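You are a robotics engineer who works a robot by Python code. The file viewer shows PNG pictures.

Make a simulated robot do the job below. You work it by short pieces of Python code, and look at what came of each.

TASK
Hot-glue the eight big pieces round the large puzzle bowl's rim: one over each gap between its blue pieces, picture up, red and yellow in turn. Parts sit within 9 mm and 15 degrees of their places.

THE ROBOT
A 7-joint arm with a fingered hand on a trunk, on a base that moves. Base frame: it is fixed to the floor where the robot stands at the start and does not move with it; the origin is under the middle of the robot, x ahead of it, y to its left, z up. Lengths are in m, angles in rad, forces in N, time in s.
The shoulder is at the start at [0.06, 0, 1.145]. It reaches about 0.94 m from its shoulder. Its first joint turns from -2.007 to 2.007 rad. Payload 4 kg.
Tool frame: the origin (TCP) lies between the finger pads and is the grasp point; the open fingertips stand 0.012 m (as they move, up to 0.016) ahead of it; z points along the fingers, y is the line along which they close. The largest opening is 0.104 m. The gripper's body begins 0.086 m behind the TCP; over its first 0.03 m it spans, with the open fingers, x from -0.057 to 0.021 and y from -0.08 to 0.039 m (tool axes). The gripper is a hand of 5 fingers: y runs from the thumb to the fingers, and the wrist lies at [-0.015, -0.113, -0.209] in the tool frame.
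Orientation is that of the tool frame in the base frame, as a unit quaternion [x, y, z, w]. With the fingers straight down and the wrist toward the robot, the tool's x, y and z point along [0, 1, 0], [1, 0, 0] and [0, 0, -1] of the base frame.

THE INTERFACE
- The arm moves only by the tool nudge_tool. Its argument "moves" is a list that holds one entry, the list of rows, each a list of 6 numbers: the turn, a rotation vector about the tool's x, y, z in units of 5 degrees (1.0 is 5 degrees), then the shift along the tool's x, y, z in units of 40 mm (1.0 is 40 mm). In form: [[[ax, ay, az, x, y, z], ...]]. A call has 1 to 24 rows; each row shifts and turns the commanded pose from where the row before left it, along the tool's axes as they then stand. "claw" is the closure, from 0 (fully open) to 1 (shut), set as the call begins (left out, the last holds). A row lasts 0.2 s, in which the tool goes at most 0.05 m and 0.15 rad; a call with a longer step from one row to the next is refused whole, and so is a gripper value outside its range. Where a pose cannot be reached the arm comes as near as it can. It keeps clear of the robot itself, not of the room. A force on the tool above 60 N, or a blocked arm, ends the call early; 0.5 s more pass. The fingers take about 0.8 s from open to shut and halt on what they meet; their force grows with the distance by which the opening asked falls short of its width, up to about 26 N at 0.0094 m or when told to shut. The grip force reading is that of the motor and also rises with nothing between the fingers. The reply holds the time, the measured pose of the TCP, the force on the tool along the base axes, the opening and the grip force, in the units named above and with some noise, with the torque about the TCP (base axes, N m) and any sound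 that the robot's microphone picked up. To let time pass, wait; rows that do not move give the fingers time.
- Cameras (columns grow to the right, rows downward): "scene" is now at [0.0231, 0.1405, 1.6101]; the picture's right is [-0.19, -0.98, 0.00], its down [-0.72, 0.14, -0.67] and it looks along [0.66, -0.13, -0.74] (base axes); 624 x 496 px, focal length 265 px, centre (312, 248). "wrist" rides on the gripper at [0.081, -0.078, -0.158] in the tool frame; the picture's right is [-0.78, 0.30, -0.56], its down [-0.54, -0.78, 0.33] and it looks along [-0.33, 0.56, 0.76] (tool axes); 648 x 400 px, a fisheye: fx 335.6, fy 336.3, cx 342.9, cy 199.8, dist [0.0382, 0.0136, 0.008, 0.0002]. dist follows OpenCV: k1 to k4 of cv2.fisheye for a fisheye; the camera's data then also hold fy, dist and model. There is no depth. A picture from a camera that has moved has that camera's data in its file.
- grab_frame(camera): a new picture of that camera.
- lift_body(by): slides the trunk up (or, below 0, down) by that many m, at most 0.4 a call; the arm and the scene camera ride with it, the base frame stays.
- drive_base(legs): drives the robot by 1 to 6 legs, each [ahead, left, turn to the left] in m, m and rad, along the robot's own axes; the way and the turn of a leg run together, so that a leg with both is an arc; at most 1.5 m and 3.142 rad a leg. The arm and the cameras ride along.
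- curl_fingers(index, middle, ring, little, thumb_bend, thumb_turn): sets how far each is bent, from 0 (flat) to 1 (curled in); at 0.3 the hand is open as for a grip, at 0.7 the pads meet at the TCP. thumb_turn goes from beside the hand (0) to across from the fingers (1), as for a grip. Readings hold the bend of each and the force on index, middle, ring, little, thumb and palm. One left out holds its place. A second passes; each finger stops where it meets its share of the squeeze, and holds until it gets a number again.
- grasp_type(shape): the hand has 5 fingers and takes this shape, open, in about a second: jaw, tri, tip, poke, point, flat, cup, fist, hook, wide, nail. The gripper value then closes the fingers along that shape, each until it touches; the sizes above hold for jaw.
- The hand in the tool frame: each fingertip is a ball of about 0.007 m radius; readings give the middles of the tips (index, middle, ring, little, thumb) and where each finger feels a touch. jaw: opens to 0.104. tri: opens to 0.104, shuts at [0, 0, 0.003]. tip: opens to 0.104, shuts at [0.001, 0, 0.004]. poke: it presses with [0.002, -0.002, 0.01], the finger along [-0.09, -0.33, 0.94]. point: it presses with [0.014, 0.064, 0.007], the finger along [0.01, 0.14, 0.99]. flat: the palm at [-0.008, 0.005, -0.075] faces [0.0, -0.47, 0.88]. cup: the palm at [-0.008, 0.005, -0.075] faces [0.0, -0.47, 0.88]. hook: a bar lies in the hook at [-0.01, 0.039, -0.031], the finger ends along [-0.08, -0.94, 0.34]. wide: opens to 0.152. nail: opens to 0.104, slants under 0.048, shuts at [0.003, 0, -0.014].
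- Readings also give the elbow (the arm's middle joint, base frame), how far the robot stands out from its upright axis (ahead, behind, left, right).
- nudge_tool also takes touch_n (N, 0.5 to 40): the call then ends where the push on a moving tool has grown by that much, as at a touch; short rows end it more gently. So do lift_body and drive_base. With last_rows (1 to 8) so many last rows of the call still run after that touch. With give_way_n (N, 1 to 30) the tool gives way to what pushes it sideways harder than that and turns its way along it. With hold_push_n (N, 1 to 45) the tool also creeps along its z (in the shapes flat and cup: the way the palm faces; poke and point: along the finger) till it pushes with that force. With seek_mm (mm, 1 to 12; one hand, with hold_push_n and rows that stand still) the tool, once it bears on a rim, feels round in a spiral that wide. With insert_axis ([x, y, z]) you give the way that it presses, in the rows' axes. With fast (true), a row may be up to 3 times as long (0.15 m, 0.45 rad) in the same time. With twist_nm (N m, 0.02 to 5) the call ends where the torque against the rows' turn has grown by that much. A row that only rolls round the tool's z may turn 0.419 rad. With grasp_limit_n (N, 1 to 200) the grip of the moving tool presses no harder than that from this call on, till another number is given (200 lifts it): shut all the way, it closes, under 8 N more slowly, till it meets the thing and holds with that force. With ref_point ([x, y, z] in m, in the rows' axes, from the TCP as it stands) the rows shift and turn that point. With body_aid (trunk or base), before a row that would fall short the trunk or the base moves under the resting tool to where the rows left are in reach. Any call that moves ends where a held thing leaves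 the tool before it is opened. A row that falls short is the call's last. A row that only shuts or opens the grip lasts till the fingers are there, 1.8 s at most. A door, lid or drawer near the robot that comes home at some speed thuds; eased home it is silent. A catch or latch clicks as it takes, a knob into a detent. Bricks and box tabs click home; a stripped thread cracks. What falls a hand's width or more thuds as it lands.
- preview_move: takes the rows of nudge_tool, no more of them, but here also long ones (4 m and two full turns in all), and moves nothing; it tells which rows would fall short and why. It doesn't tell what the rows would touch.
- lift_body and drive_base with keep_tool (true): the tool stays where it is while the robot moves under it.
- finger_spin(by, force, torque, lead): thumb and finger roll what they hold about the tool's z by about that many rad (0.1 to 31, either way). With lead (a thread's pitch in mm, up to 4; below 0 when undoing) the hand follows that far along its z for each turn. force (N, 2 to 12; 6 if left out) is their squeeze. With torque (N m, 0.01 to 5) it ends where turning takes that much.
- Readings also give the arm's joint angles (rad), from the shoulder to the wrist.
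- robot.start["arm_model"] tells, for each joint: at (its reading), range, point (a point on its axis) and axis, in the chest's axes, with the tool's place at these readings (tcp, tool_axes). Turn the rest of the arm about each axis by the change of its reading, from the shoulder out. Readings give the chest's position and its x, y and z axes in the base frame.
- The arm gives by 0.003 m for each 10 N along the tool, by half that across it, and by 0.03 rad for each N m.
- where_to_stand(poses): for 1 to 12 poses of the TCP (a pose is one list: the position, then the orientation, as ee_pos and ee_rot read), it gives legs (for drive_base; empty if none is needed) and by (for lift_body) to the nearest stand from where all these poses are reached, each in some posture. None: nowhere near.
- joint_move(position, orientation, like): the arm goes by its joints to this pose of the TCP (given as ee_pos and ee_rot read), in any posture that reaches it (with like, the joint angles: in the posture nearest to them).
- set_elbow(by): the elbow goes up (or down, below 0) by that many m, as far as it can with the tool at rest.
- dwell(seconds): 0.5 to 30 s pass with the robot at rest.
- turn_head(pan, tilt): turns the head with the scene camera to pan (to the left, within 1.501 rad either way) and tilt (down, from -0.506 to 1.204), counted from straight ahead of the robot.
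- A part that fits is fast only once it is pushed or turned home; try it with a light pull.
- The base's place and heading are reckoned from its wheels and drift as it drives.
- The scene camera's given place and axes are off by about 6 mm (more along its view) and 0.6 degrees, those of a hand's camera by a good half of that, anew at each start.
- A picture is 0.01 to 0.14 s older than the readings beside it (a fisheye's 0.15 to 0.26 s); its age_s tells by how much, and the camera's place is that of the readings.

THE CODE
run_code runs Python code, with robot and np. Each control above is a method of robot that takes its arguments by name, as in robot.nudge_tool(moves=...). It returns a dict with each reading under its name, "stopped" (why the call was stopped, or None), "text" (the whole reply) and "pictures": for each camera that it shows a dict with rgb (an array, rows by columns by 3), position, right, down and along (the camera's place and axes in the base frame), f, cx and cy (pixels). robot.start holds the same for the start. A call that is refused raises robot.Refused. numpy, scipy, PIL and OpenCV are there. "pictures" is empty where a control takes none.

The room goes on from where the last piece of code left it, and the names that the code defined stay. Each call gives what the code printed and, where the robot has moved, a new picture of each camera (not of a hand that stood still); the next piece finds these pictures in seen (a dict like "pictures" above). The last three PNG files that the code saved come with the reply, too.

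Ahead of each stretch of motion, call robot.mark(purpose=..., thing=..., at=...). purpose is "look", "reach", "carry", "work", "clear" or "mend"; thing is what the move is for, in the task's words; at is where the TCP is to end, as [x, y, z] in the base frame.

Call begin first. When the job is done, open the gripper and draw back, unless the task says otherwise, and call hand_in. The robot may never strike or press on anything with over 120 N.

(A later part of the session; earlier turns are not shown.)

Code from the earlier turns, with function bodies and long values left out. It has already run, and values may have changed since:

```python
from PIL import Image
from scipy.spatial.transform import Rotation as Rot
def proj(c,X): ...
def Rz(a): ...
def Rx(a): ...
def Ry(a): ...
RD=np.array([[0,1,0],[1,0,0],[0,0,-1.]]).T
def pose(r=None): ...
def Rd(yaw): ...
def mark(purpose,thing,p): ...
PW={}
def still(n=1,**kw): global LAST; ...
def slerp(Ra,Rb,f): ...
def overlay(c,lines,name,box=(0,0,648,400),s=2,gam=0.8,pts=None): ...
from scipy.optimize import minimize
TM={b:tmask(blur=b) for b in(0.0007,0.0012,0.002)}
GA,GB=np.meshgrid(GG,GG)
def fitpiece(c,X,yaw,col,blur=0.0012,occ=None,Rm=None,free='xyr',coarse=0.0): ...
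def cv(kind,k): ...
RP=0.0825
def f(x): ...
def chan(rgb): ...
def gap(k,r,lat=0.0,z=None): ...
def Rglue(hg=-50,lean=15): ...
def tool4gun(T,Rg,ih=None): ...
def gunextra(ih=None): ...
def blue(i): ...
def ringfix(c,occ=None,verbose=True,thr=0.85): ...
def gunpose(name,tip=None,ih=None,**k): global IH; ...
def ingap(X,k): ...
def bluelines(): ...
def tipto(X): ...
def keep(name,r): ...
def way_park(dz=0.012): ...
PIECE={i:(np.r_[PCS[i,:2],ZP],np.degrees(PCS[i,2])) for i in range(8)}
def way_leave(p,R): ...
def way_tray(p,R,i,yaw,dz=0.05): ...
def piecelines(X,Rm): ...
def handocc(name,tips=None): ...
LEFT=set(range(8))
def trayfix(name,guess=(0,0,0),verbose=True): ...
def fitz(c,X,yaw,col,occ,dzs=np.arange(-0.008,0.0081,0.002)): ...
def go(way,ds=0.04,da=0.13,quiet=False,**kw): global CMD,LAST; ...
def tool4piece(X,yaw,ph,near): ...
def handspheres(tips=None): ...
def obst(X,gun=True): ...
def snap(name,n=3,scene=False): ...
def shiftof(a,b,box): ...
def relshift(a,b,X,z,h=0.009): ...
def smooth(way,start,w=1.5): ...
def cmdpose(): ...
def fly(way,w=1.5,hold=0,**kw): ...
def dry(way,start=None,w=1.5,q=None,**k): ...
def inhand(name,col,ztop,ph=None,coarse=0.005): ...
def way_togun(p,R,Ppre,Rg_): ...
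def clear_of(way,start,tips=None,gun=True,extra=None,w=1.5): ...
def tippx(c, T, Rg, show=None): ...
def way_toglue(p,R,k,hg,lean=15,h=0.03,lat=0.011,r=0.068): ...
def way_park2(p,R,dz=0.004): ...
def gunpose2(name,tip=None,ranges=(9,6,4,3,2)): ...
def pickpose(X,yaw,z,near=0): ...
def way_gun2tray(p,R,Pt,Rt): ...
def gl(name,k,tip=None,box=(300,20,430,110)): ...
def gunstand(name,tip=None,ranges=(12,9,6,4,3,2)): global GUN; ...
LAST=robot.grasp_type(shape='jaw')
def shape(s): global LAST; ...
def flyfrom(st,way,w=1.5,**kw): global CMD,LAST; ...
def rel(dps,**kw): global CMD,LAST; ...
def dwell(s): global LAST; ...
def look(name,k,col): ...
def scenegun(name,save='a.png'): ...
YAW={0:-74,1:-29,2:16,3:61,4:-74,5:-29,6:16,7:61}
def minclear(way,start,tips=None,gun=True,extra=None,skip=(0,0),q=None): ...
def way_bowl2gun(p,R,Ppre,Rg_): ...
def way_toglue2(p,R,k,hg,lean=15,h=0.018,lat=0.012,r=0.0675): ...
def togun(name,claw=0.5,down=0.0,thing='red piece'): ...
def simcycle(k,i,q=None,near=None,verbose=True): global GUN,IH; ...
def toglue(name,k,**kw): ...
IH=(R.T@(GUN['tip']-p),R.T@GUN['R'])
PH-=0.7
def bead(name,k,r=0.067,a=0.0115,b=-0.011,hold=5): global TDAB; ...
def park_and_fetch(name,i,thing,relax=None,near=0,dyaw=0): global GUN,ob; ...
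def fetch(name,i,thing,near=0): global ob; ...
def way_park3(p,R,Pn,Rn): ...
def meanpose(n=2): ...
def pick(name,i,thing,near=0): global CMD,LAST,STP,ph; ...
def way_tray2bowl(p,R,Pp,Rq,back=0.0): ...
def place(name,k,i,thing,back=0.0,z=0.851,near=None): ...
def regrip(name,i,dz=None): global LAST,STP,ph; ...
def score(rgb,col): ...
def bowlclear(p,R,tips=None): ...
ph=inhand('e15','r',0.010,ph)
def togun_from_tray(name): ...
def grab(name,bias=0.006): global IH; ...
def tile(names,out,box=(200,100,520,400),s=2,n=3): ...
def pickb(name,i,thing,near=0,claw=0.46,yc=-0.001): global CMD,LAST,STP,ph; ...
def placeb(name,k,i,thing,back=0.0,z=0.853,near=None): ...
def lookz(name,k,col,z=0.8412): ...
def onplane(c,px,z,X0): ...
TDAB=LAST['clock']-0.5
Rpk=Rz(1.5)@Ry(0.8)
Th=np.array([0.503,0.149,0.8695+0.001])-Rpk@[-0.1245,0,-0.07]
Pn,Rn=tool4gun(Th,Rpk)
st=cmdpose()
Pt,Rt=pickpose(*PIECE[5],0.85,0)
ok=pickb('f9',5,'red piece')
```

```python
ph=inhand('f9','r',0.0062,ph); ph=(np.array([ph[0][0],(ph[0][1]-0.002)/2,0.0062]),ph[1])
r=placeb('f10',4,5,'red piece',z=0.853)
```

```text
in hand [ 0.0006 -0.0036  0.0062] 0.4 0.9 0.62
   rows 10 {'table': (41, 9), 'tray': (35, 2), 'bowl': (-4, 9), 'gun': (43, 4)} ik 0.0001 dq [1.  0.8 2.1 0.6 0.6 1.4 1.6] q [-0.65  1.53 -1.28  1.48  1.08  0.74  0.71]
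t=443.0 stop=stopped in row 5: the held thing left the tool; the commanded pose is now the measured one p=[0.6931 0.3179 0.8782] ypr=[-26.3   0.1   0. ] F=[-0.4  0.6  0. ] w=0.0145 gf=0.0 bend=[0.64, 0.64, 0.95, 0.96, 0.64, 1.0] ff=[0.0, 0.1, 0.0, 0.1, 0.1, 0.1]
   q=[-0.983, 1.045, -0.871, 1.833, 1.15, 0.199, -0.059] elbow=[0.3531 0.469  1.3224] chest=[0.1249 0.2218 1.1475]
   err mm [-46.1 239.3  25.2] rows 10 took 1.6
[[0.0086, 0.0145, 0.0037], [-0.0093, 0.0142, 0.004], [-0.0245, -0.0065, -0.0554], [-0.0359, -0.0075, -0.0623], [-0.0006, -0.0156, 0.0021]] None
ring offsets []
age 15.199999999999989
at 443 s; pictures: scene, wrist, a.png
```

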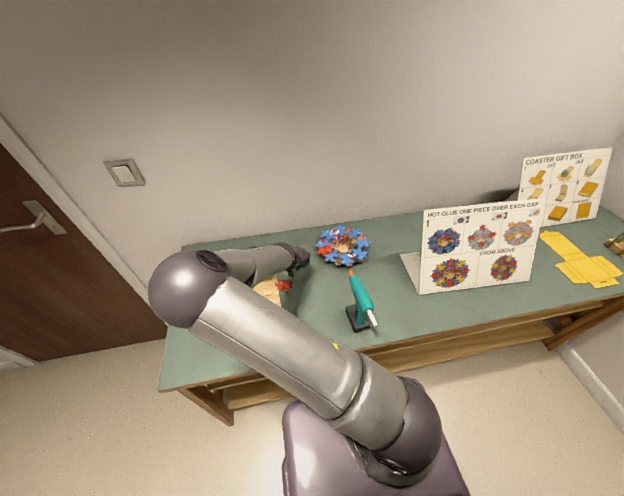

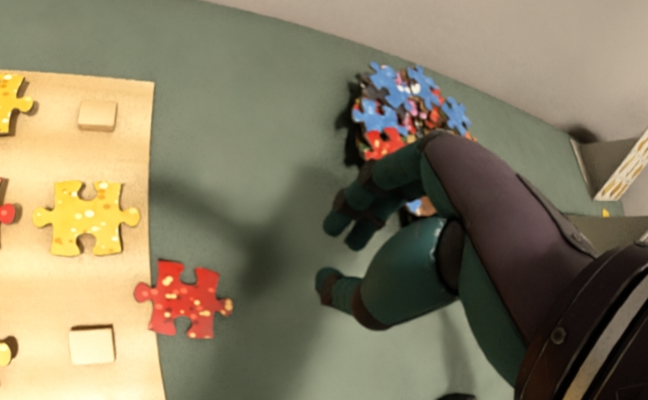

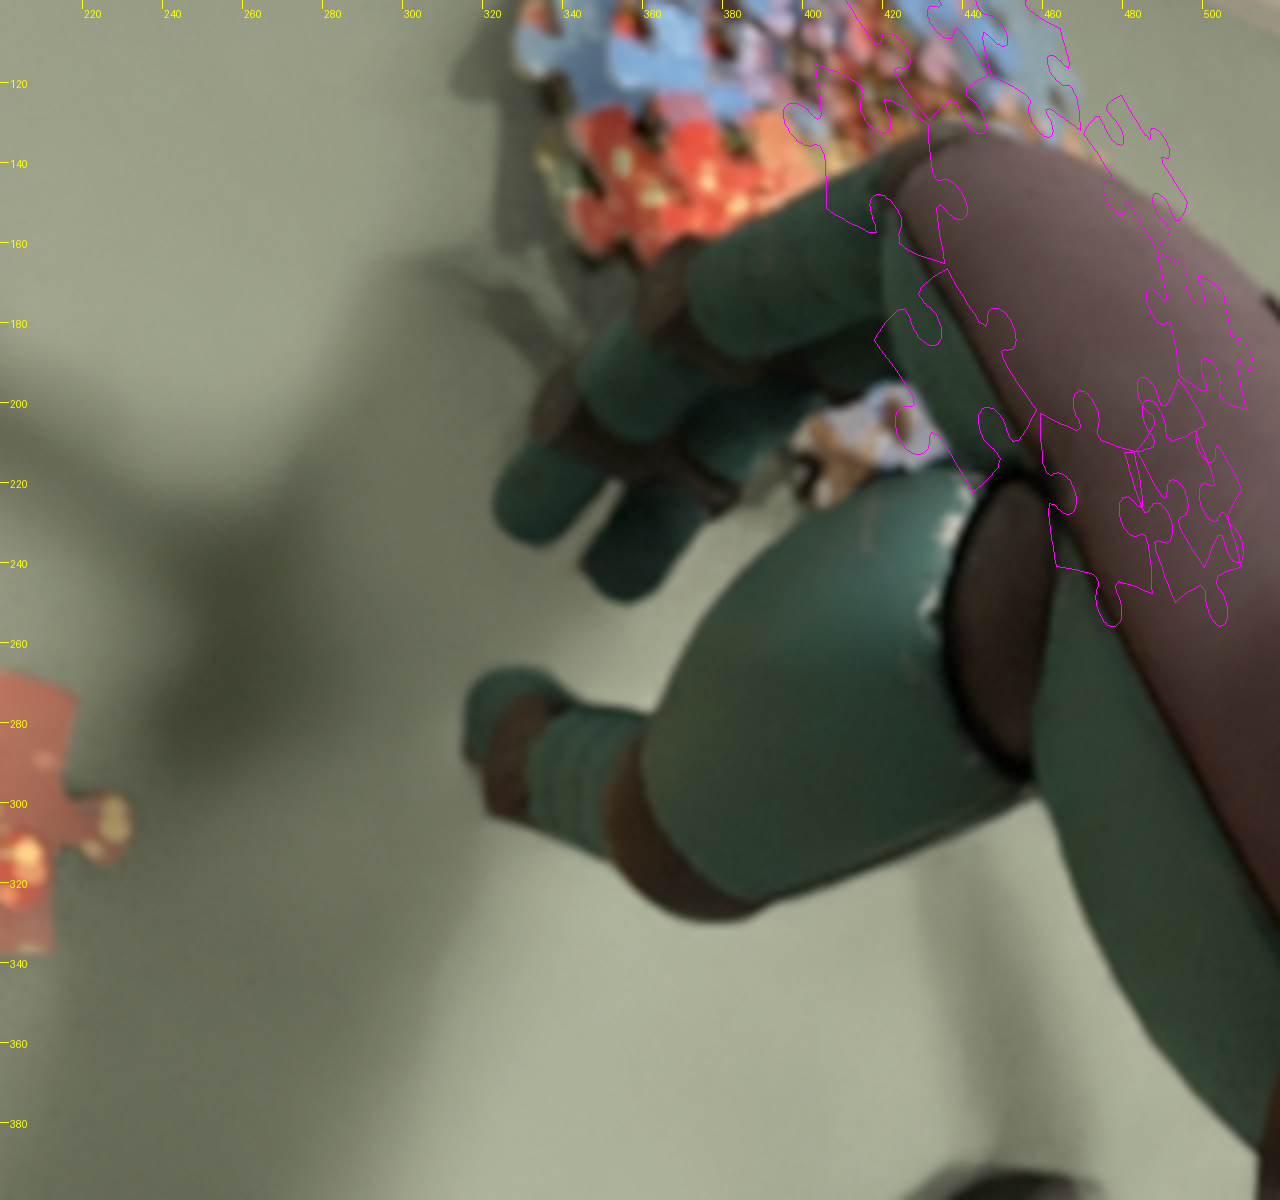

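```python
LEFT.discard(5)
fr=robot.grab_frame(camera='wrist'); print(fr['text'][:900]); print([k for k in fr.keys()])
snap('f11',4,scene=True); print(PW['f11'][0])
Image.fromarray(cv('W','f11')['rgb']).crop((0,150,324,400)).resize((1296,1000),Image.BICUBIC).save('a.png')
```

```text
taken
['stopped', 'text', 'taken', 'pictures']
[0.6931 0.3195 0.8773]
at 443 s; pictures: a.png
```

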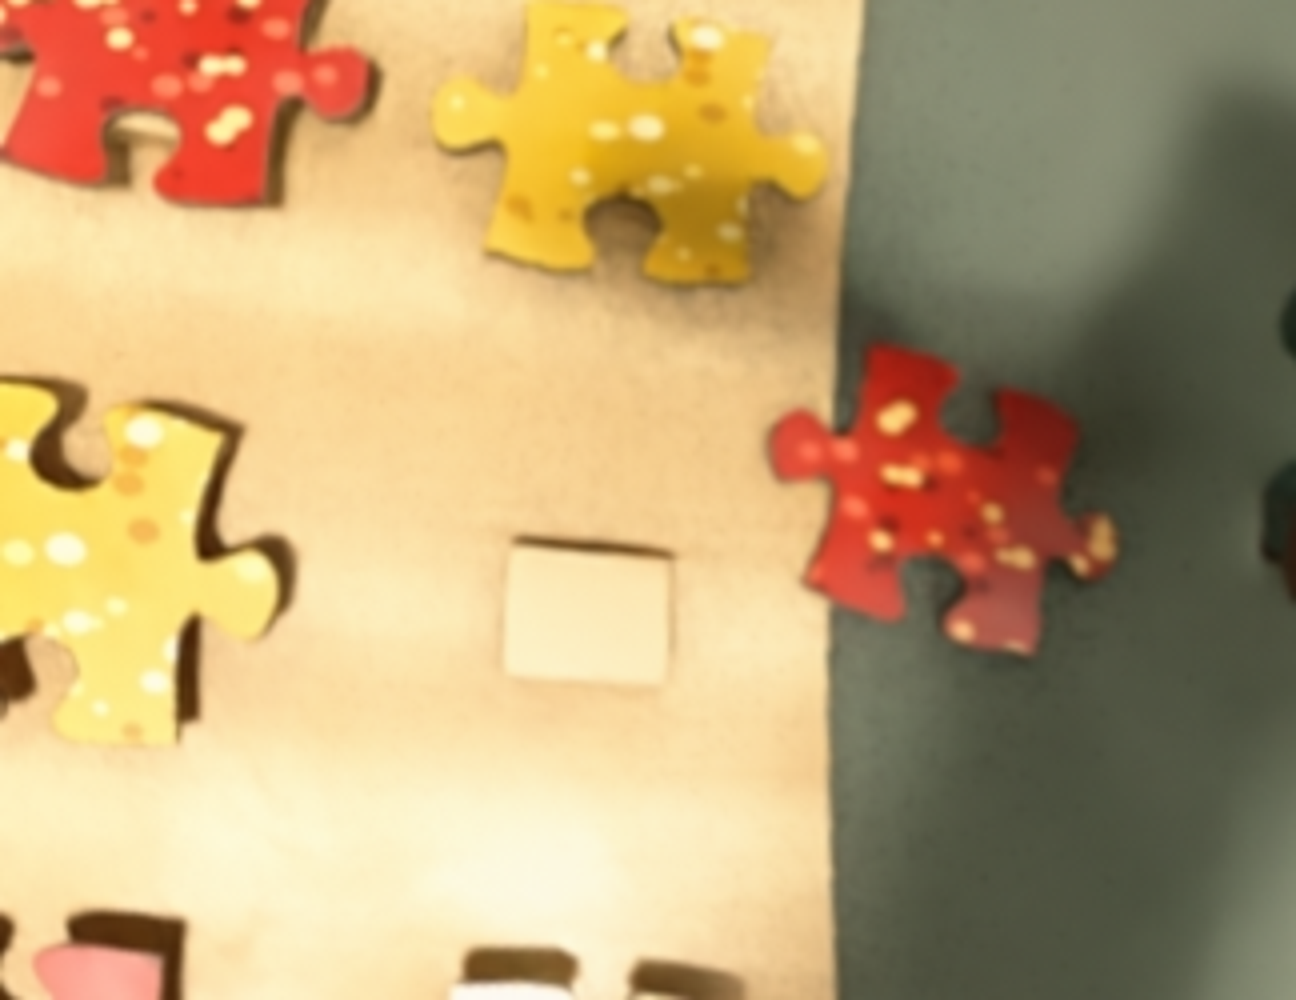

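```python
d,ob=trayfix('f11')
c=cv('W','f11'); occ=handocc('f11')
X0=onplane(c,np.array([236,275.]),0.805,np.array([0.68,0.35])); print(X0)
from scipy.ndimage import map_coordinates
def fittilt(c,X,yaw,col,occ=None,blur=0.0007,tilts=(0,0),fz=None):
    m,band=TM[blur]; P3=np.c_[GA[band],GB[band],0*GA[band]][::2]; t=m[band][::2]; sc=score(c['rgb'],col)
    def px_(x): return proj(c,X+x[:3]*0.001*[1,1,fz is None]+P3@(Rz(yaw+x[3]*2)@Ry(x[4]*2)@Rx(x[5]*2)).T)
    px=px_(np.zeros(6)); lo,hi=np.percentile(map_coordinates(sc,[px[:,1],px[:,0]],order=1),[12,70]); sc=np.clip(sc,lo,hi)
    def f(x):
        px=px_(x); s=map_coordinates(sc,[px[:,1],px[:,0]],order=1,mode='nearest'); return -np.corrcoef(s,t)[0,1]
    x0=np.r_[0,0,0,0,np.array(tilts)/2]
    s=minimize(f,x0,method='Nelder-Mead',options=dict(initial_simplex=x0+np.vstack([np.zeros(6),np.eye(6)*1.5]),xatol=0.03,fatol=1e-6,maxiter=3000)); x=s.x
    return X+x[:3]*0.001*[1,1,fz is None],yaw+x[3]*2,x[4]*2,x[5]*2,-s.fun
r=max((fitpiece(c,X0,y,'r',occ=occ,coarse=0.004,blur=0.0007) for y in (70,80,90)),key=lambda r:r[2]); print(r)
print(fittilt(c,r[0],r[1],'r'))
for i in (3,4): print(i,fittilt(c,ob[i][0],ob[i][1],'y'))
overlay(c,[piecelines(r[0],Rz(r[1]))]+[piecelines(PIECE[i][0]+[0.002,0,0.0033],Rz(PIECE[i][1])) for i in LEFT],'a.png',box=(0,50,400,400),s=3)
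```

```text
{0: ([1.7, 0.3], np.float64(0.3), np.float64(0.86)), 2: ([2.6, 0.4], np.float64(0.8), np.float64(0.87)), 3: ([1.7, 0.1], np.float64(-0.4), np.float64(0.91)), 4: ([2.3, -2.0], np.float64(-0.5), np.float64(0.73))} offset [ 2.216   0.0623 -0.6581] rms 1.22
[0.6895 0.3592 0.805 ]
(array([0.6902, 0.3586, 0.805 ]), np.float64(75.60681149637774), np.float64(0.9051637540381559), np.float64(1.0))
(array([0.69  , 0.3587, 0.8058]), np.float64(76.00921837651154), np.float64(-5.227308047840106), np.float64(1.9575030983417365), np.float64(0.9148890356743943))
3 (array([0.7428, 0.4195, 0.8165]), np.float64(90.72665988233454), np.float64(-1.7260910744569191), np.float64(1.5892029430928623), np.float64(0.9136611093197644))
4 (array([0.6672, 0.4933, 0.8291]), np.float64(87.05583596508257), np.float64(8.976131395889741), np.float64(6.283197501646441), np.float64(0.5708334851915181))
at 443 s; pictures: a.png
```

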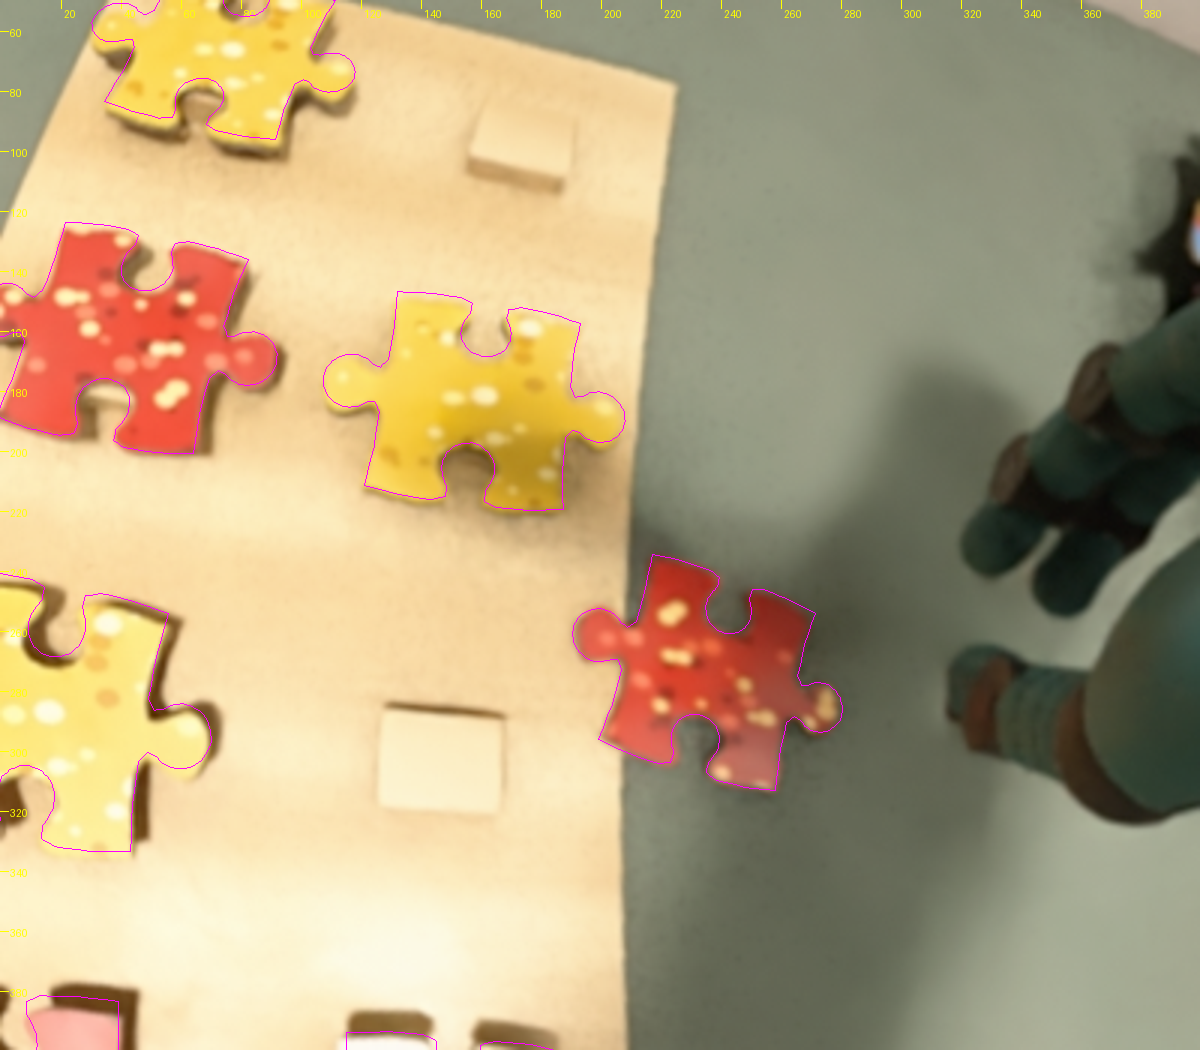

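```python
Xf=np.array([0.6893,0.3582,0.8056]); Rf=Rx(4.6)@Rd(-14)
Pf=Xf-Rf@[0,-0.003,0.0094]
CMD=None; snap('f11b',6); st=PW['f11b']; print(st[0],pose()[0])
st=((st[0]+pose()[0])/2,slerp(st[1],pose()[1],0.5))
w=[(Pf+[0,-0.004,0.022],Rf,0.03),(Pf+[0,0,0.008],Rf,0.018),(Pf,Rf,0.009)]
minclear(w,st)
mark('mend','red piece',Pf)
flyfrom(st,w,claw=0.52,grasp_limit_n=200)
snap('f12',6); print(PW['f12'][0]-Pf, LAST['fingertips'])
c=cv('W','f12'); occ=handocc('f12'); r=fitpiece(c,Xf,76,'r',occ=occ,coarse=0.004,blur=0.0007); print(r, PW['f12'][1].T@(r[0]-PW['f12'][0]))
tile(['f12'],'a.png',s=3)
```

```text
[0.6931 0.3195 0.8773] [0.6931 0.3179 0.8782]
   rows 6 {'table': (2, 5), 'tray': (6, 4)} ik 0.0002 dq [1.1 0.5 1.4 0.1 0.9 0.9 0.8] q [-0.44  0.96 -0.13  1.81  0.87 -0.26 -0.24]
t=445.0 stop=None p=[0.6929 0.3568 0.8143] ypr=[-13.9   1.1   4.5] F=[-0.4  0.9  1.2] w=0.0493 gf=0.1 bend=[0.51, 0.51, 0.95, 0.96, 0.51, 1.0] ff=[0.1, 0.0, 0.0, 0.0, 0.1, 0.0]
   q=[-0.414, 0.955, -0.103, 1.812, 0.85, -0.278, -0.248] elbow=[0.4458 0.3339 1.3501] chest=[0.1263 0.2204 1.1466]
   err mm [ 0.7  0.1 -0.6] rows 6 took 2.0
[ 0.0002 -0.0007 -0.0007] [[0.0087, 0.0322, 0.0039], [-0.0084, 0.0319, 0.0041], [-0.0245, -0.0065, -0.0554], [-0.0359, -0.0075, -0.0623], [0.0003, -0.0327, 0.0027]]
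(array([0.69  , 0.3571, 0.8056]), np.float64(75.14254712687841), np.float64(0.882423116794305), np.float64(0.7019153388057299)) [-0.0003 -0.0024  0.0087]
at 445 s; pictures: scene, wrist, a.png
```

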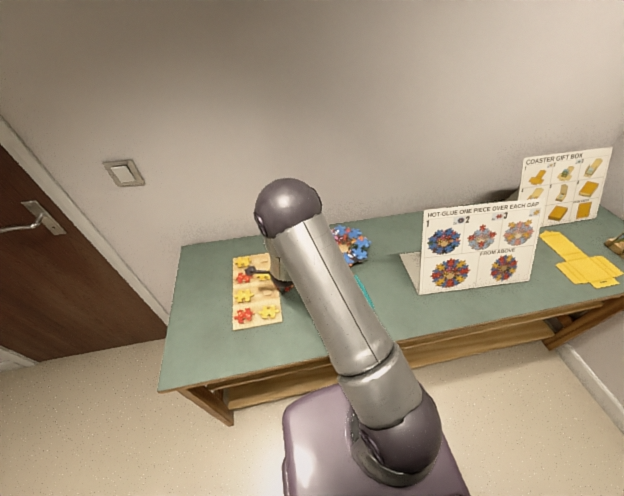

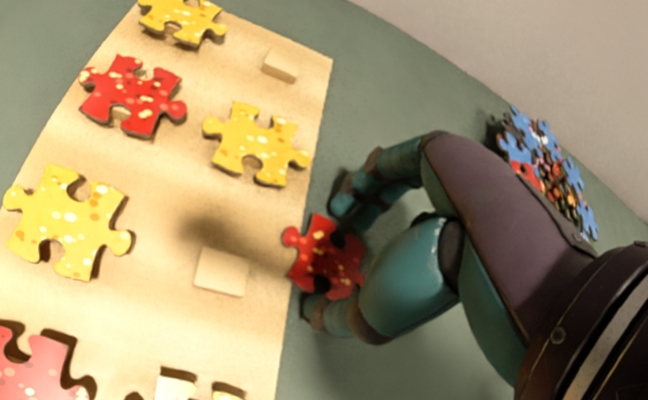

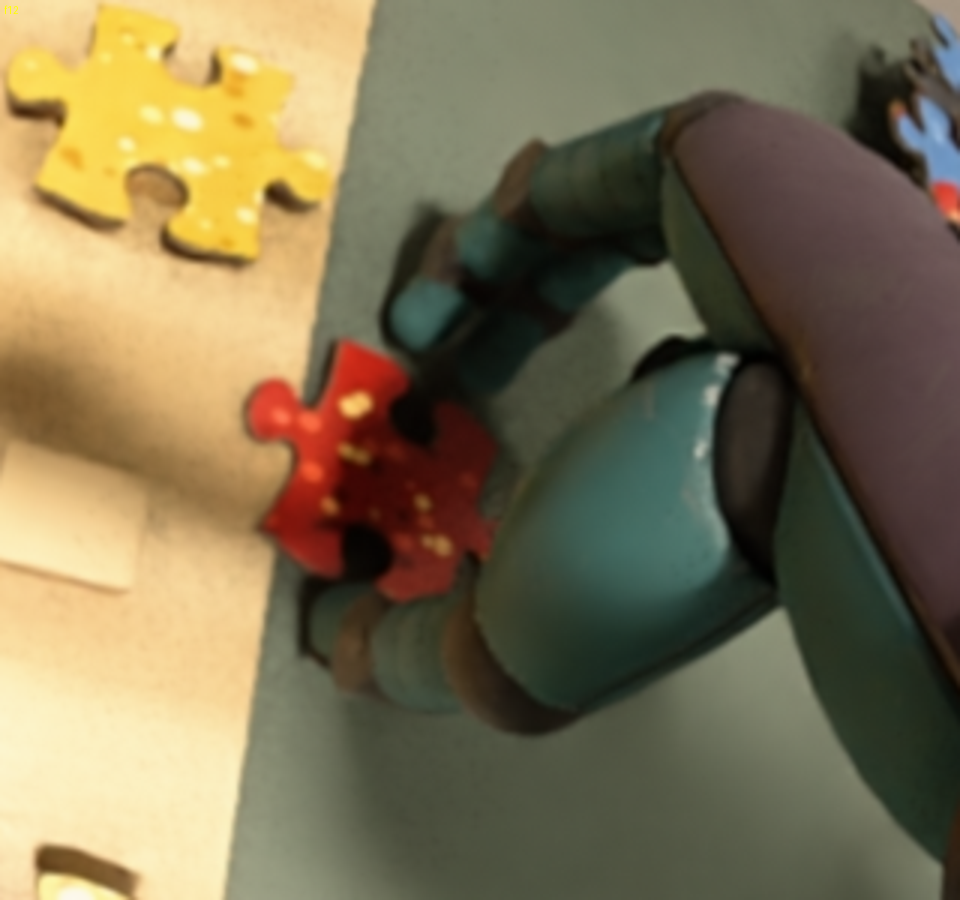

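```python
still(1,claw=1,grasp_limit_n=5,hold_push_n=2); print(LAST['fingertips'],LAST.get('touch'))
snap('f13',4); print(PW['f13'][0]-Pf); ph=inhand('f13','r',0.0105,(np.array([0,-0.003,0.0105]),Rd(0).T@Rz(90)))
tile(['f13'],'a.png',s=3)
```

```text
t=446.4 stop=None p=[0.6928 0.3561 0.817 ] ypr=[-13.8   1.    4.6] F=[ 0.9 -0.8  3.9] w=0.0335 gf=5.4 bend=[0.59, 0.57, 0.99, 1.0, 0.56, 1.0] ff=[2.4, 2.5, 0.1, 0.0, 5.5, 0.0]
   q=[-0.412, 0.953, -0.103, 1.812, 0.85, -0.278, -0.248] elbow=[0.4458 0.3339 1.3501] chest=[0.1258 0.2203 1.1466]
[[0.0091, 0.0205, 0.0027], [-0.0082, 0.0236, 0.0039], [-0.0254, -0.0067, -0.0604], [-0.0359, -0.0078, -0.0674], [0.0, -0.0245, 0.0028]] [[0.0089, 0.0208, 0.0102], [-0.009, 0.0218, 0.0115], None, None, [-0.0034, -0.0239, 0.0097]]
[ 0.0011 -0.0009  0.0016]
in hand [-0.0004 -0.0013  0.0104] 0.4 0.89 0.57
at 446 s; pictures: scene, wrist, a.png
```

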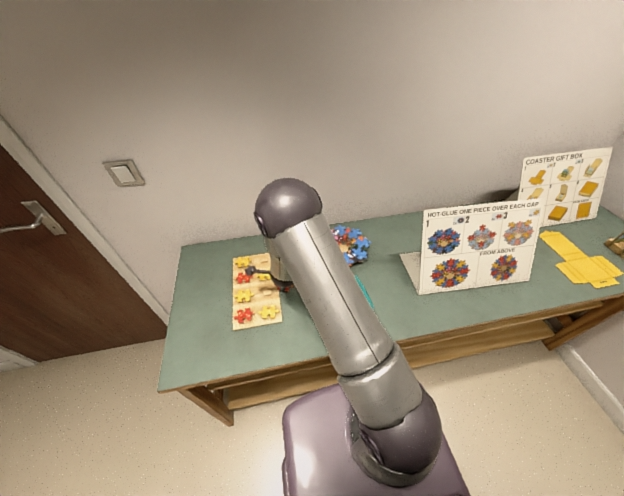

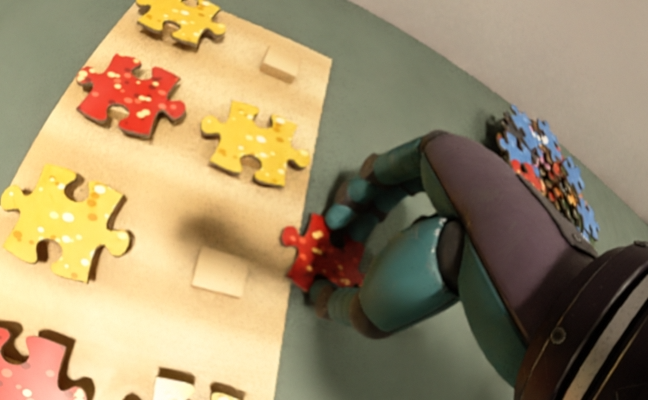

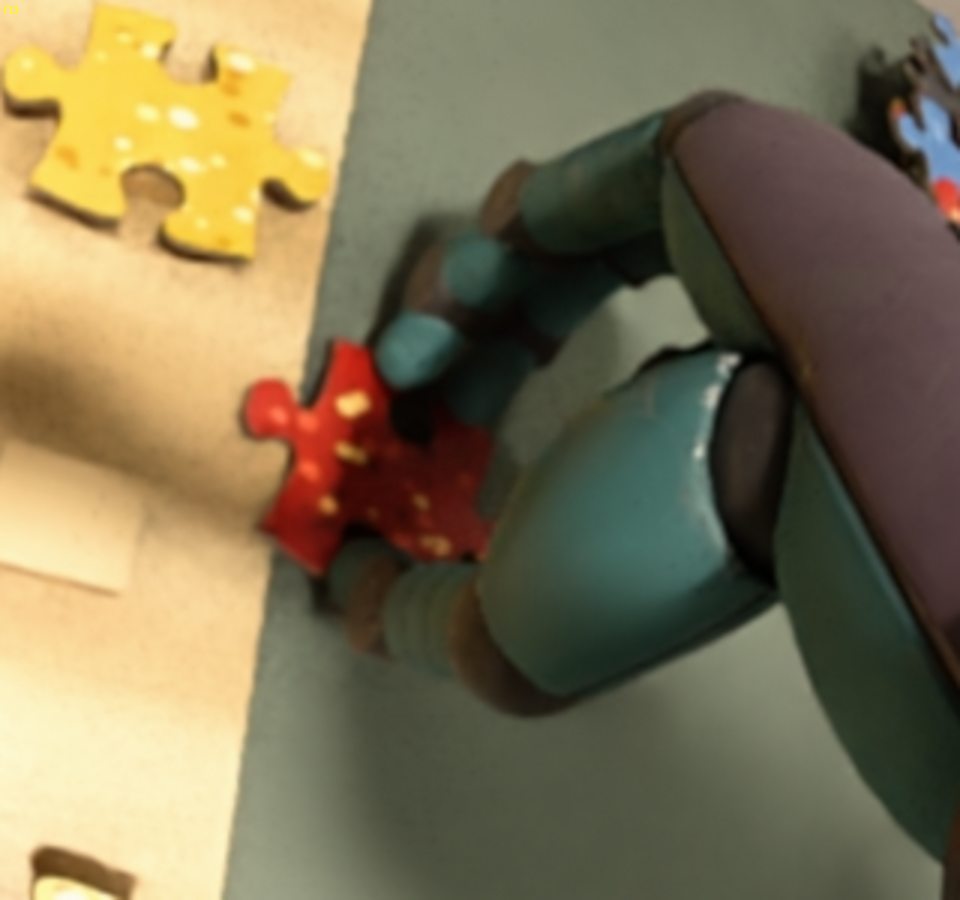

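```python
CMD=None
mark('carry','red piece',pose()[0]+[0,0,0.012])
rel([[0,0,0.004],[0,0,0.008]]); print(LAST['fingertips'],LAST.get('touch'))
snap('f14',4); ph=inhand('f14','r',0.0108,ph); print('age',LAST['clock']-TDAB)
tile(['f14'],'a.png',s=3)
```

```text
t=447.5 stop=None p=[0.6913 0.3583 0.8251] ypr=[-13.9   1.1   4.4] F=[-0.7  0.3 -0.9] w=0.0325 gf=2.9 bend=[0.59, 0.57, 0.99, 1.0, 0.57, 1.0] ff=[0.3, 1.7, 0.1, 0.0, 2.3, 0.0]
   q=[-0.433, 0.925, -0.127, 1.824, 0.873, -0.253, -0.262] elbow=[0.4394 0.335  1.3592] chest=[0.1263 0.2204 1.1465]
[[0.0089, 0.0206, 0.0036], [-0.0082, 0.0236, 0.0039], [-0.0246, -0.0046, -0.0619], [-0.0374, -0.0074, -0.0681], [0.0, -0.0245, 0.0028]] [[0.0107, 0.0213, 0.0109], [-0.0086, 0.0222, 0.011], None, None, [-0.004, -0.0251, 0.0107]]
in hand [ 0.0001 -0.0019  0.0109] 0.7 0.9 0.56
age 19.69999999999999
at 448 s; pictures: scene, wrist, a.png
```

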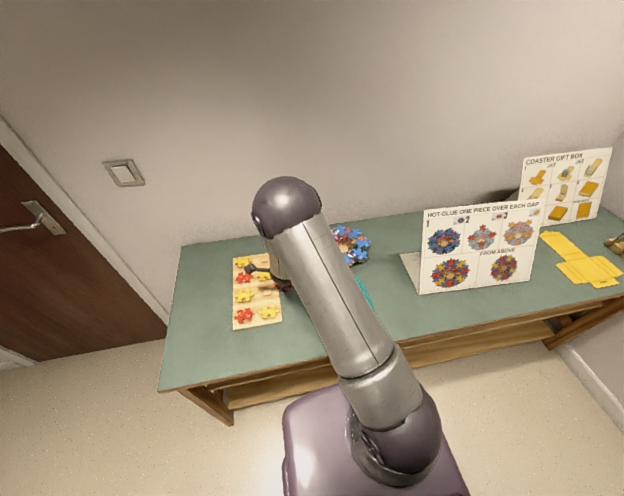

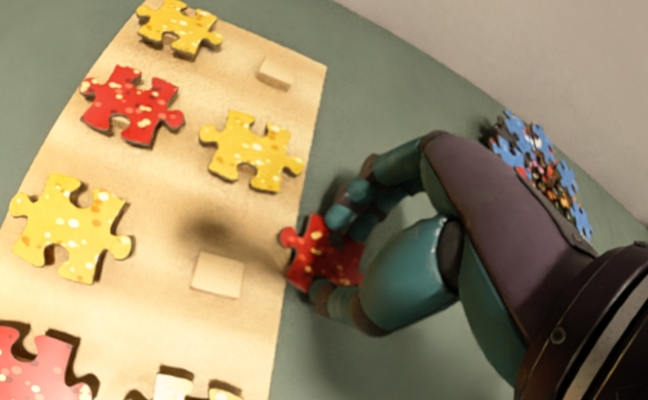

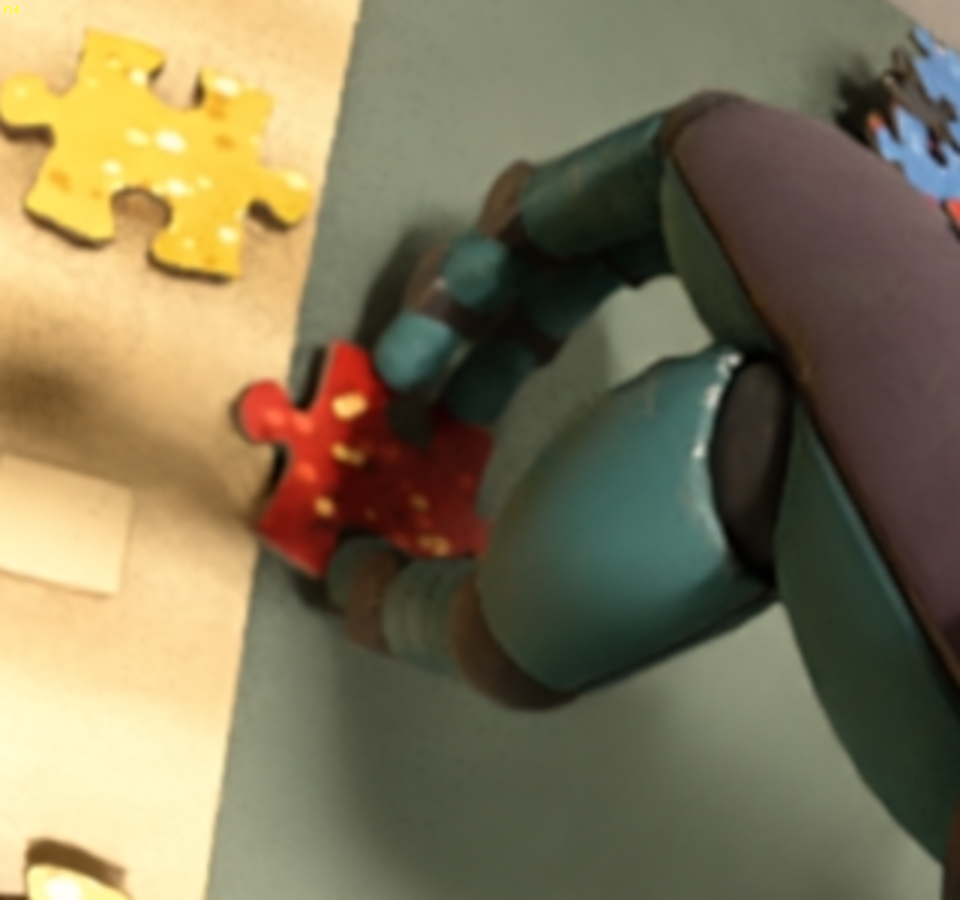

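```python
def way_carry(p,R,Pp,Rq,back=0.0,v=0.048,side=0.0):
    b=np.array([-back,0,0])
    return [(np.r_[p[:2]*0.93+Pp[:2]*0.07,max(0.848,p[2]+0.015)],slerp(R,Rq,0.03),0.028,0.14),(np.r_[p[:2]*0.68+Pp[:2]*0.32,0.875]+b*0.5+[side,0,0],slerp(R,Rq,0.33),v,0.145),(np.r_[p[:2]*0.15+Pp[:2]*0.85,0.877]+b+[side*0.5,0,0],slerp(R,Rq,0.92),v,0.145),(Pp+[0,0,0.012]+b*0.15,Rq,0.028,0.14),(Pp,Rq,0.008)]
ph=(np.array([0.0,-0.002,0.011]),ph[1])
Pp,Rq=tool4piece(gap(4,RP),PH+45*4,ph,YAW[4]); Pp[2]=0.8515
Rq=Rd(Rot.from_matrix(Rq@RD.T).as_euler('ZYX',degrees=True)[0]); print(Pp,Rot.from_matrix(Rq@RD.T).as_euler('ZYX',degrees=True))
st=((PW['f14'][0]*3+pose()[0])/4,PW['f14'][1])
w=way_carry(*st,Pp,Rq,side=0.01); minclear(w,st,skip=(1,0))
mark('carry','red piece',Pp)
flyfrom(st,w); print(LAST['fingertips'],LAST.get('touch'))
r=lookz('f15',4,'r'); print('age',LAST['clock']-TDAB)
```

```text
[0.7388 0.0791 0.8515] [-73.7757   0.       0.    ]
   rows 12 {'table': (26, 1), 'tray': (25, 1), 'bowl': (-5, 11), 'gun': (46, 6)} ik 0.0002 dq [1.  0.7 1.5 0.3 1.1 1.1 1.2] q [-0.64  1.51 -1.25  1.48  1.04  0.71  0.72]
t=449.0 stop=stopped in row 6: the held thing left the tool; the commanded pose is now the measured one p=[0.7106 0.2785 0.8625] ypr=[-29.2   2.2   3.4] F=[0.4 0.5 0.3] w=0.0199 gf=0.0 bend=[0.62, 0.62, 0.95, 0.96, 0.61, 1.0] ff=[0.0, 0.1, 0.1, 0.0, 0.0, 0.0]
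   q=[-0.721, 0.976, -0.663, 1.805, 1.223, 0.094, -0.243] elbow=[0.4045 0.4098 1.3438] chest=[0.1267 0.2194 1.1464]
   err mm [-28.2 199.4  11. ] rows 12 took 1.5
[[0.0094, 0.0167, 0.0038], [-0.0095, 0.0168, 0.0045], [-0.0255, -0.0065, -0.0549], [-0.0357, -0.0082, -0.0621], [0.0009, -0.0196, 0.0036]] None
ring offsets []
age 21.19999999999999
at 449 s; pictures: scene, wrist, a.png
```

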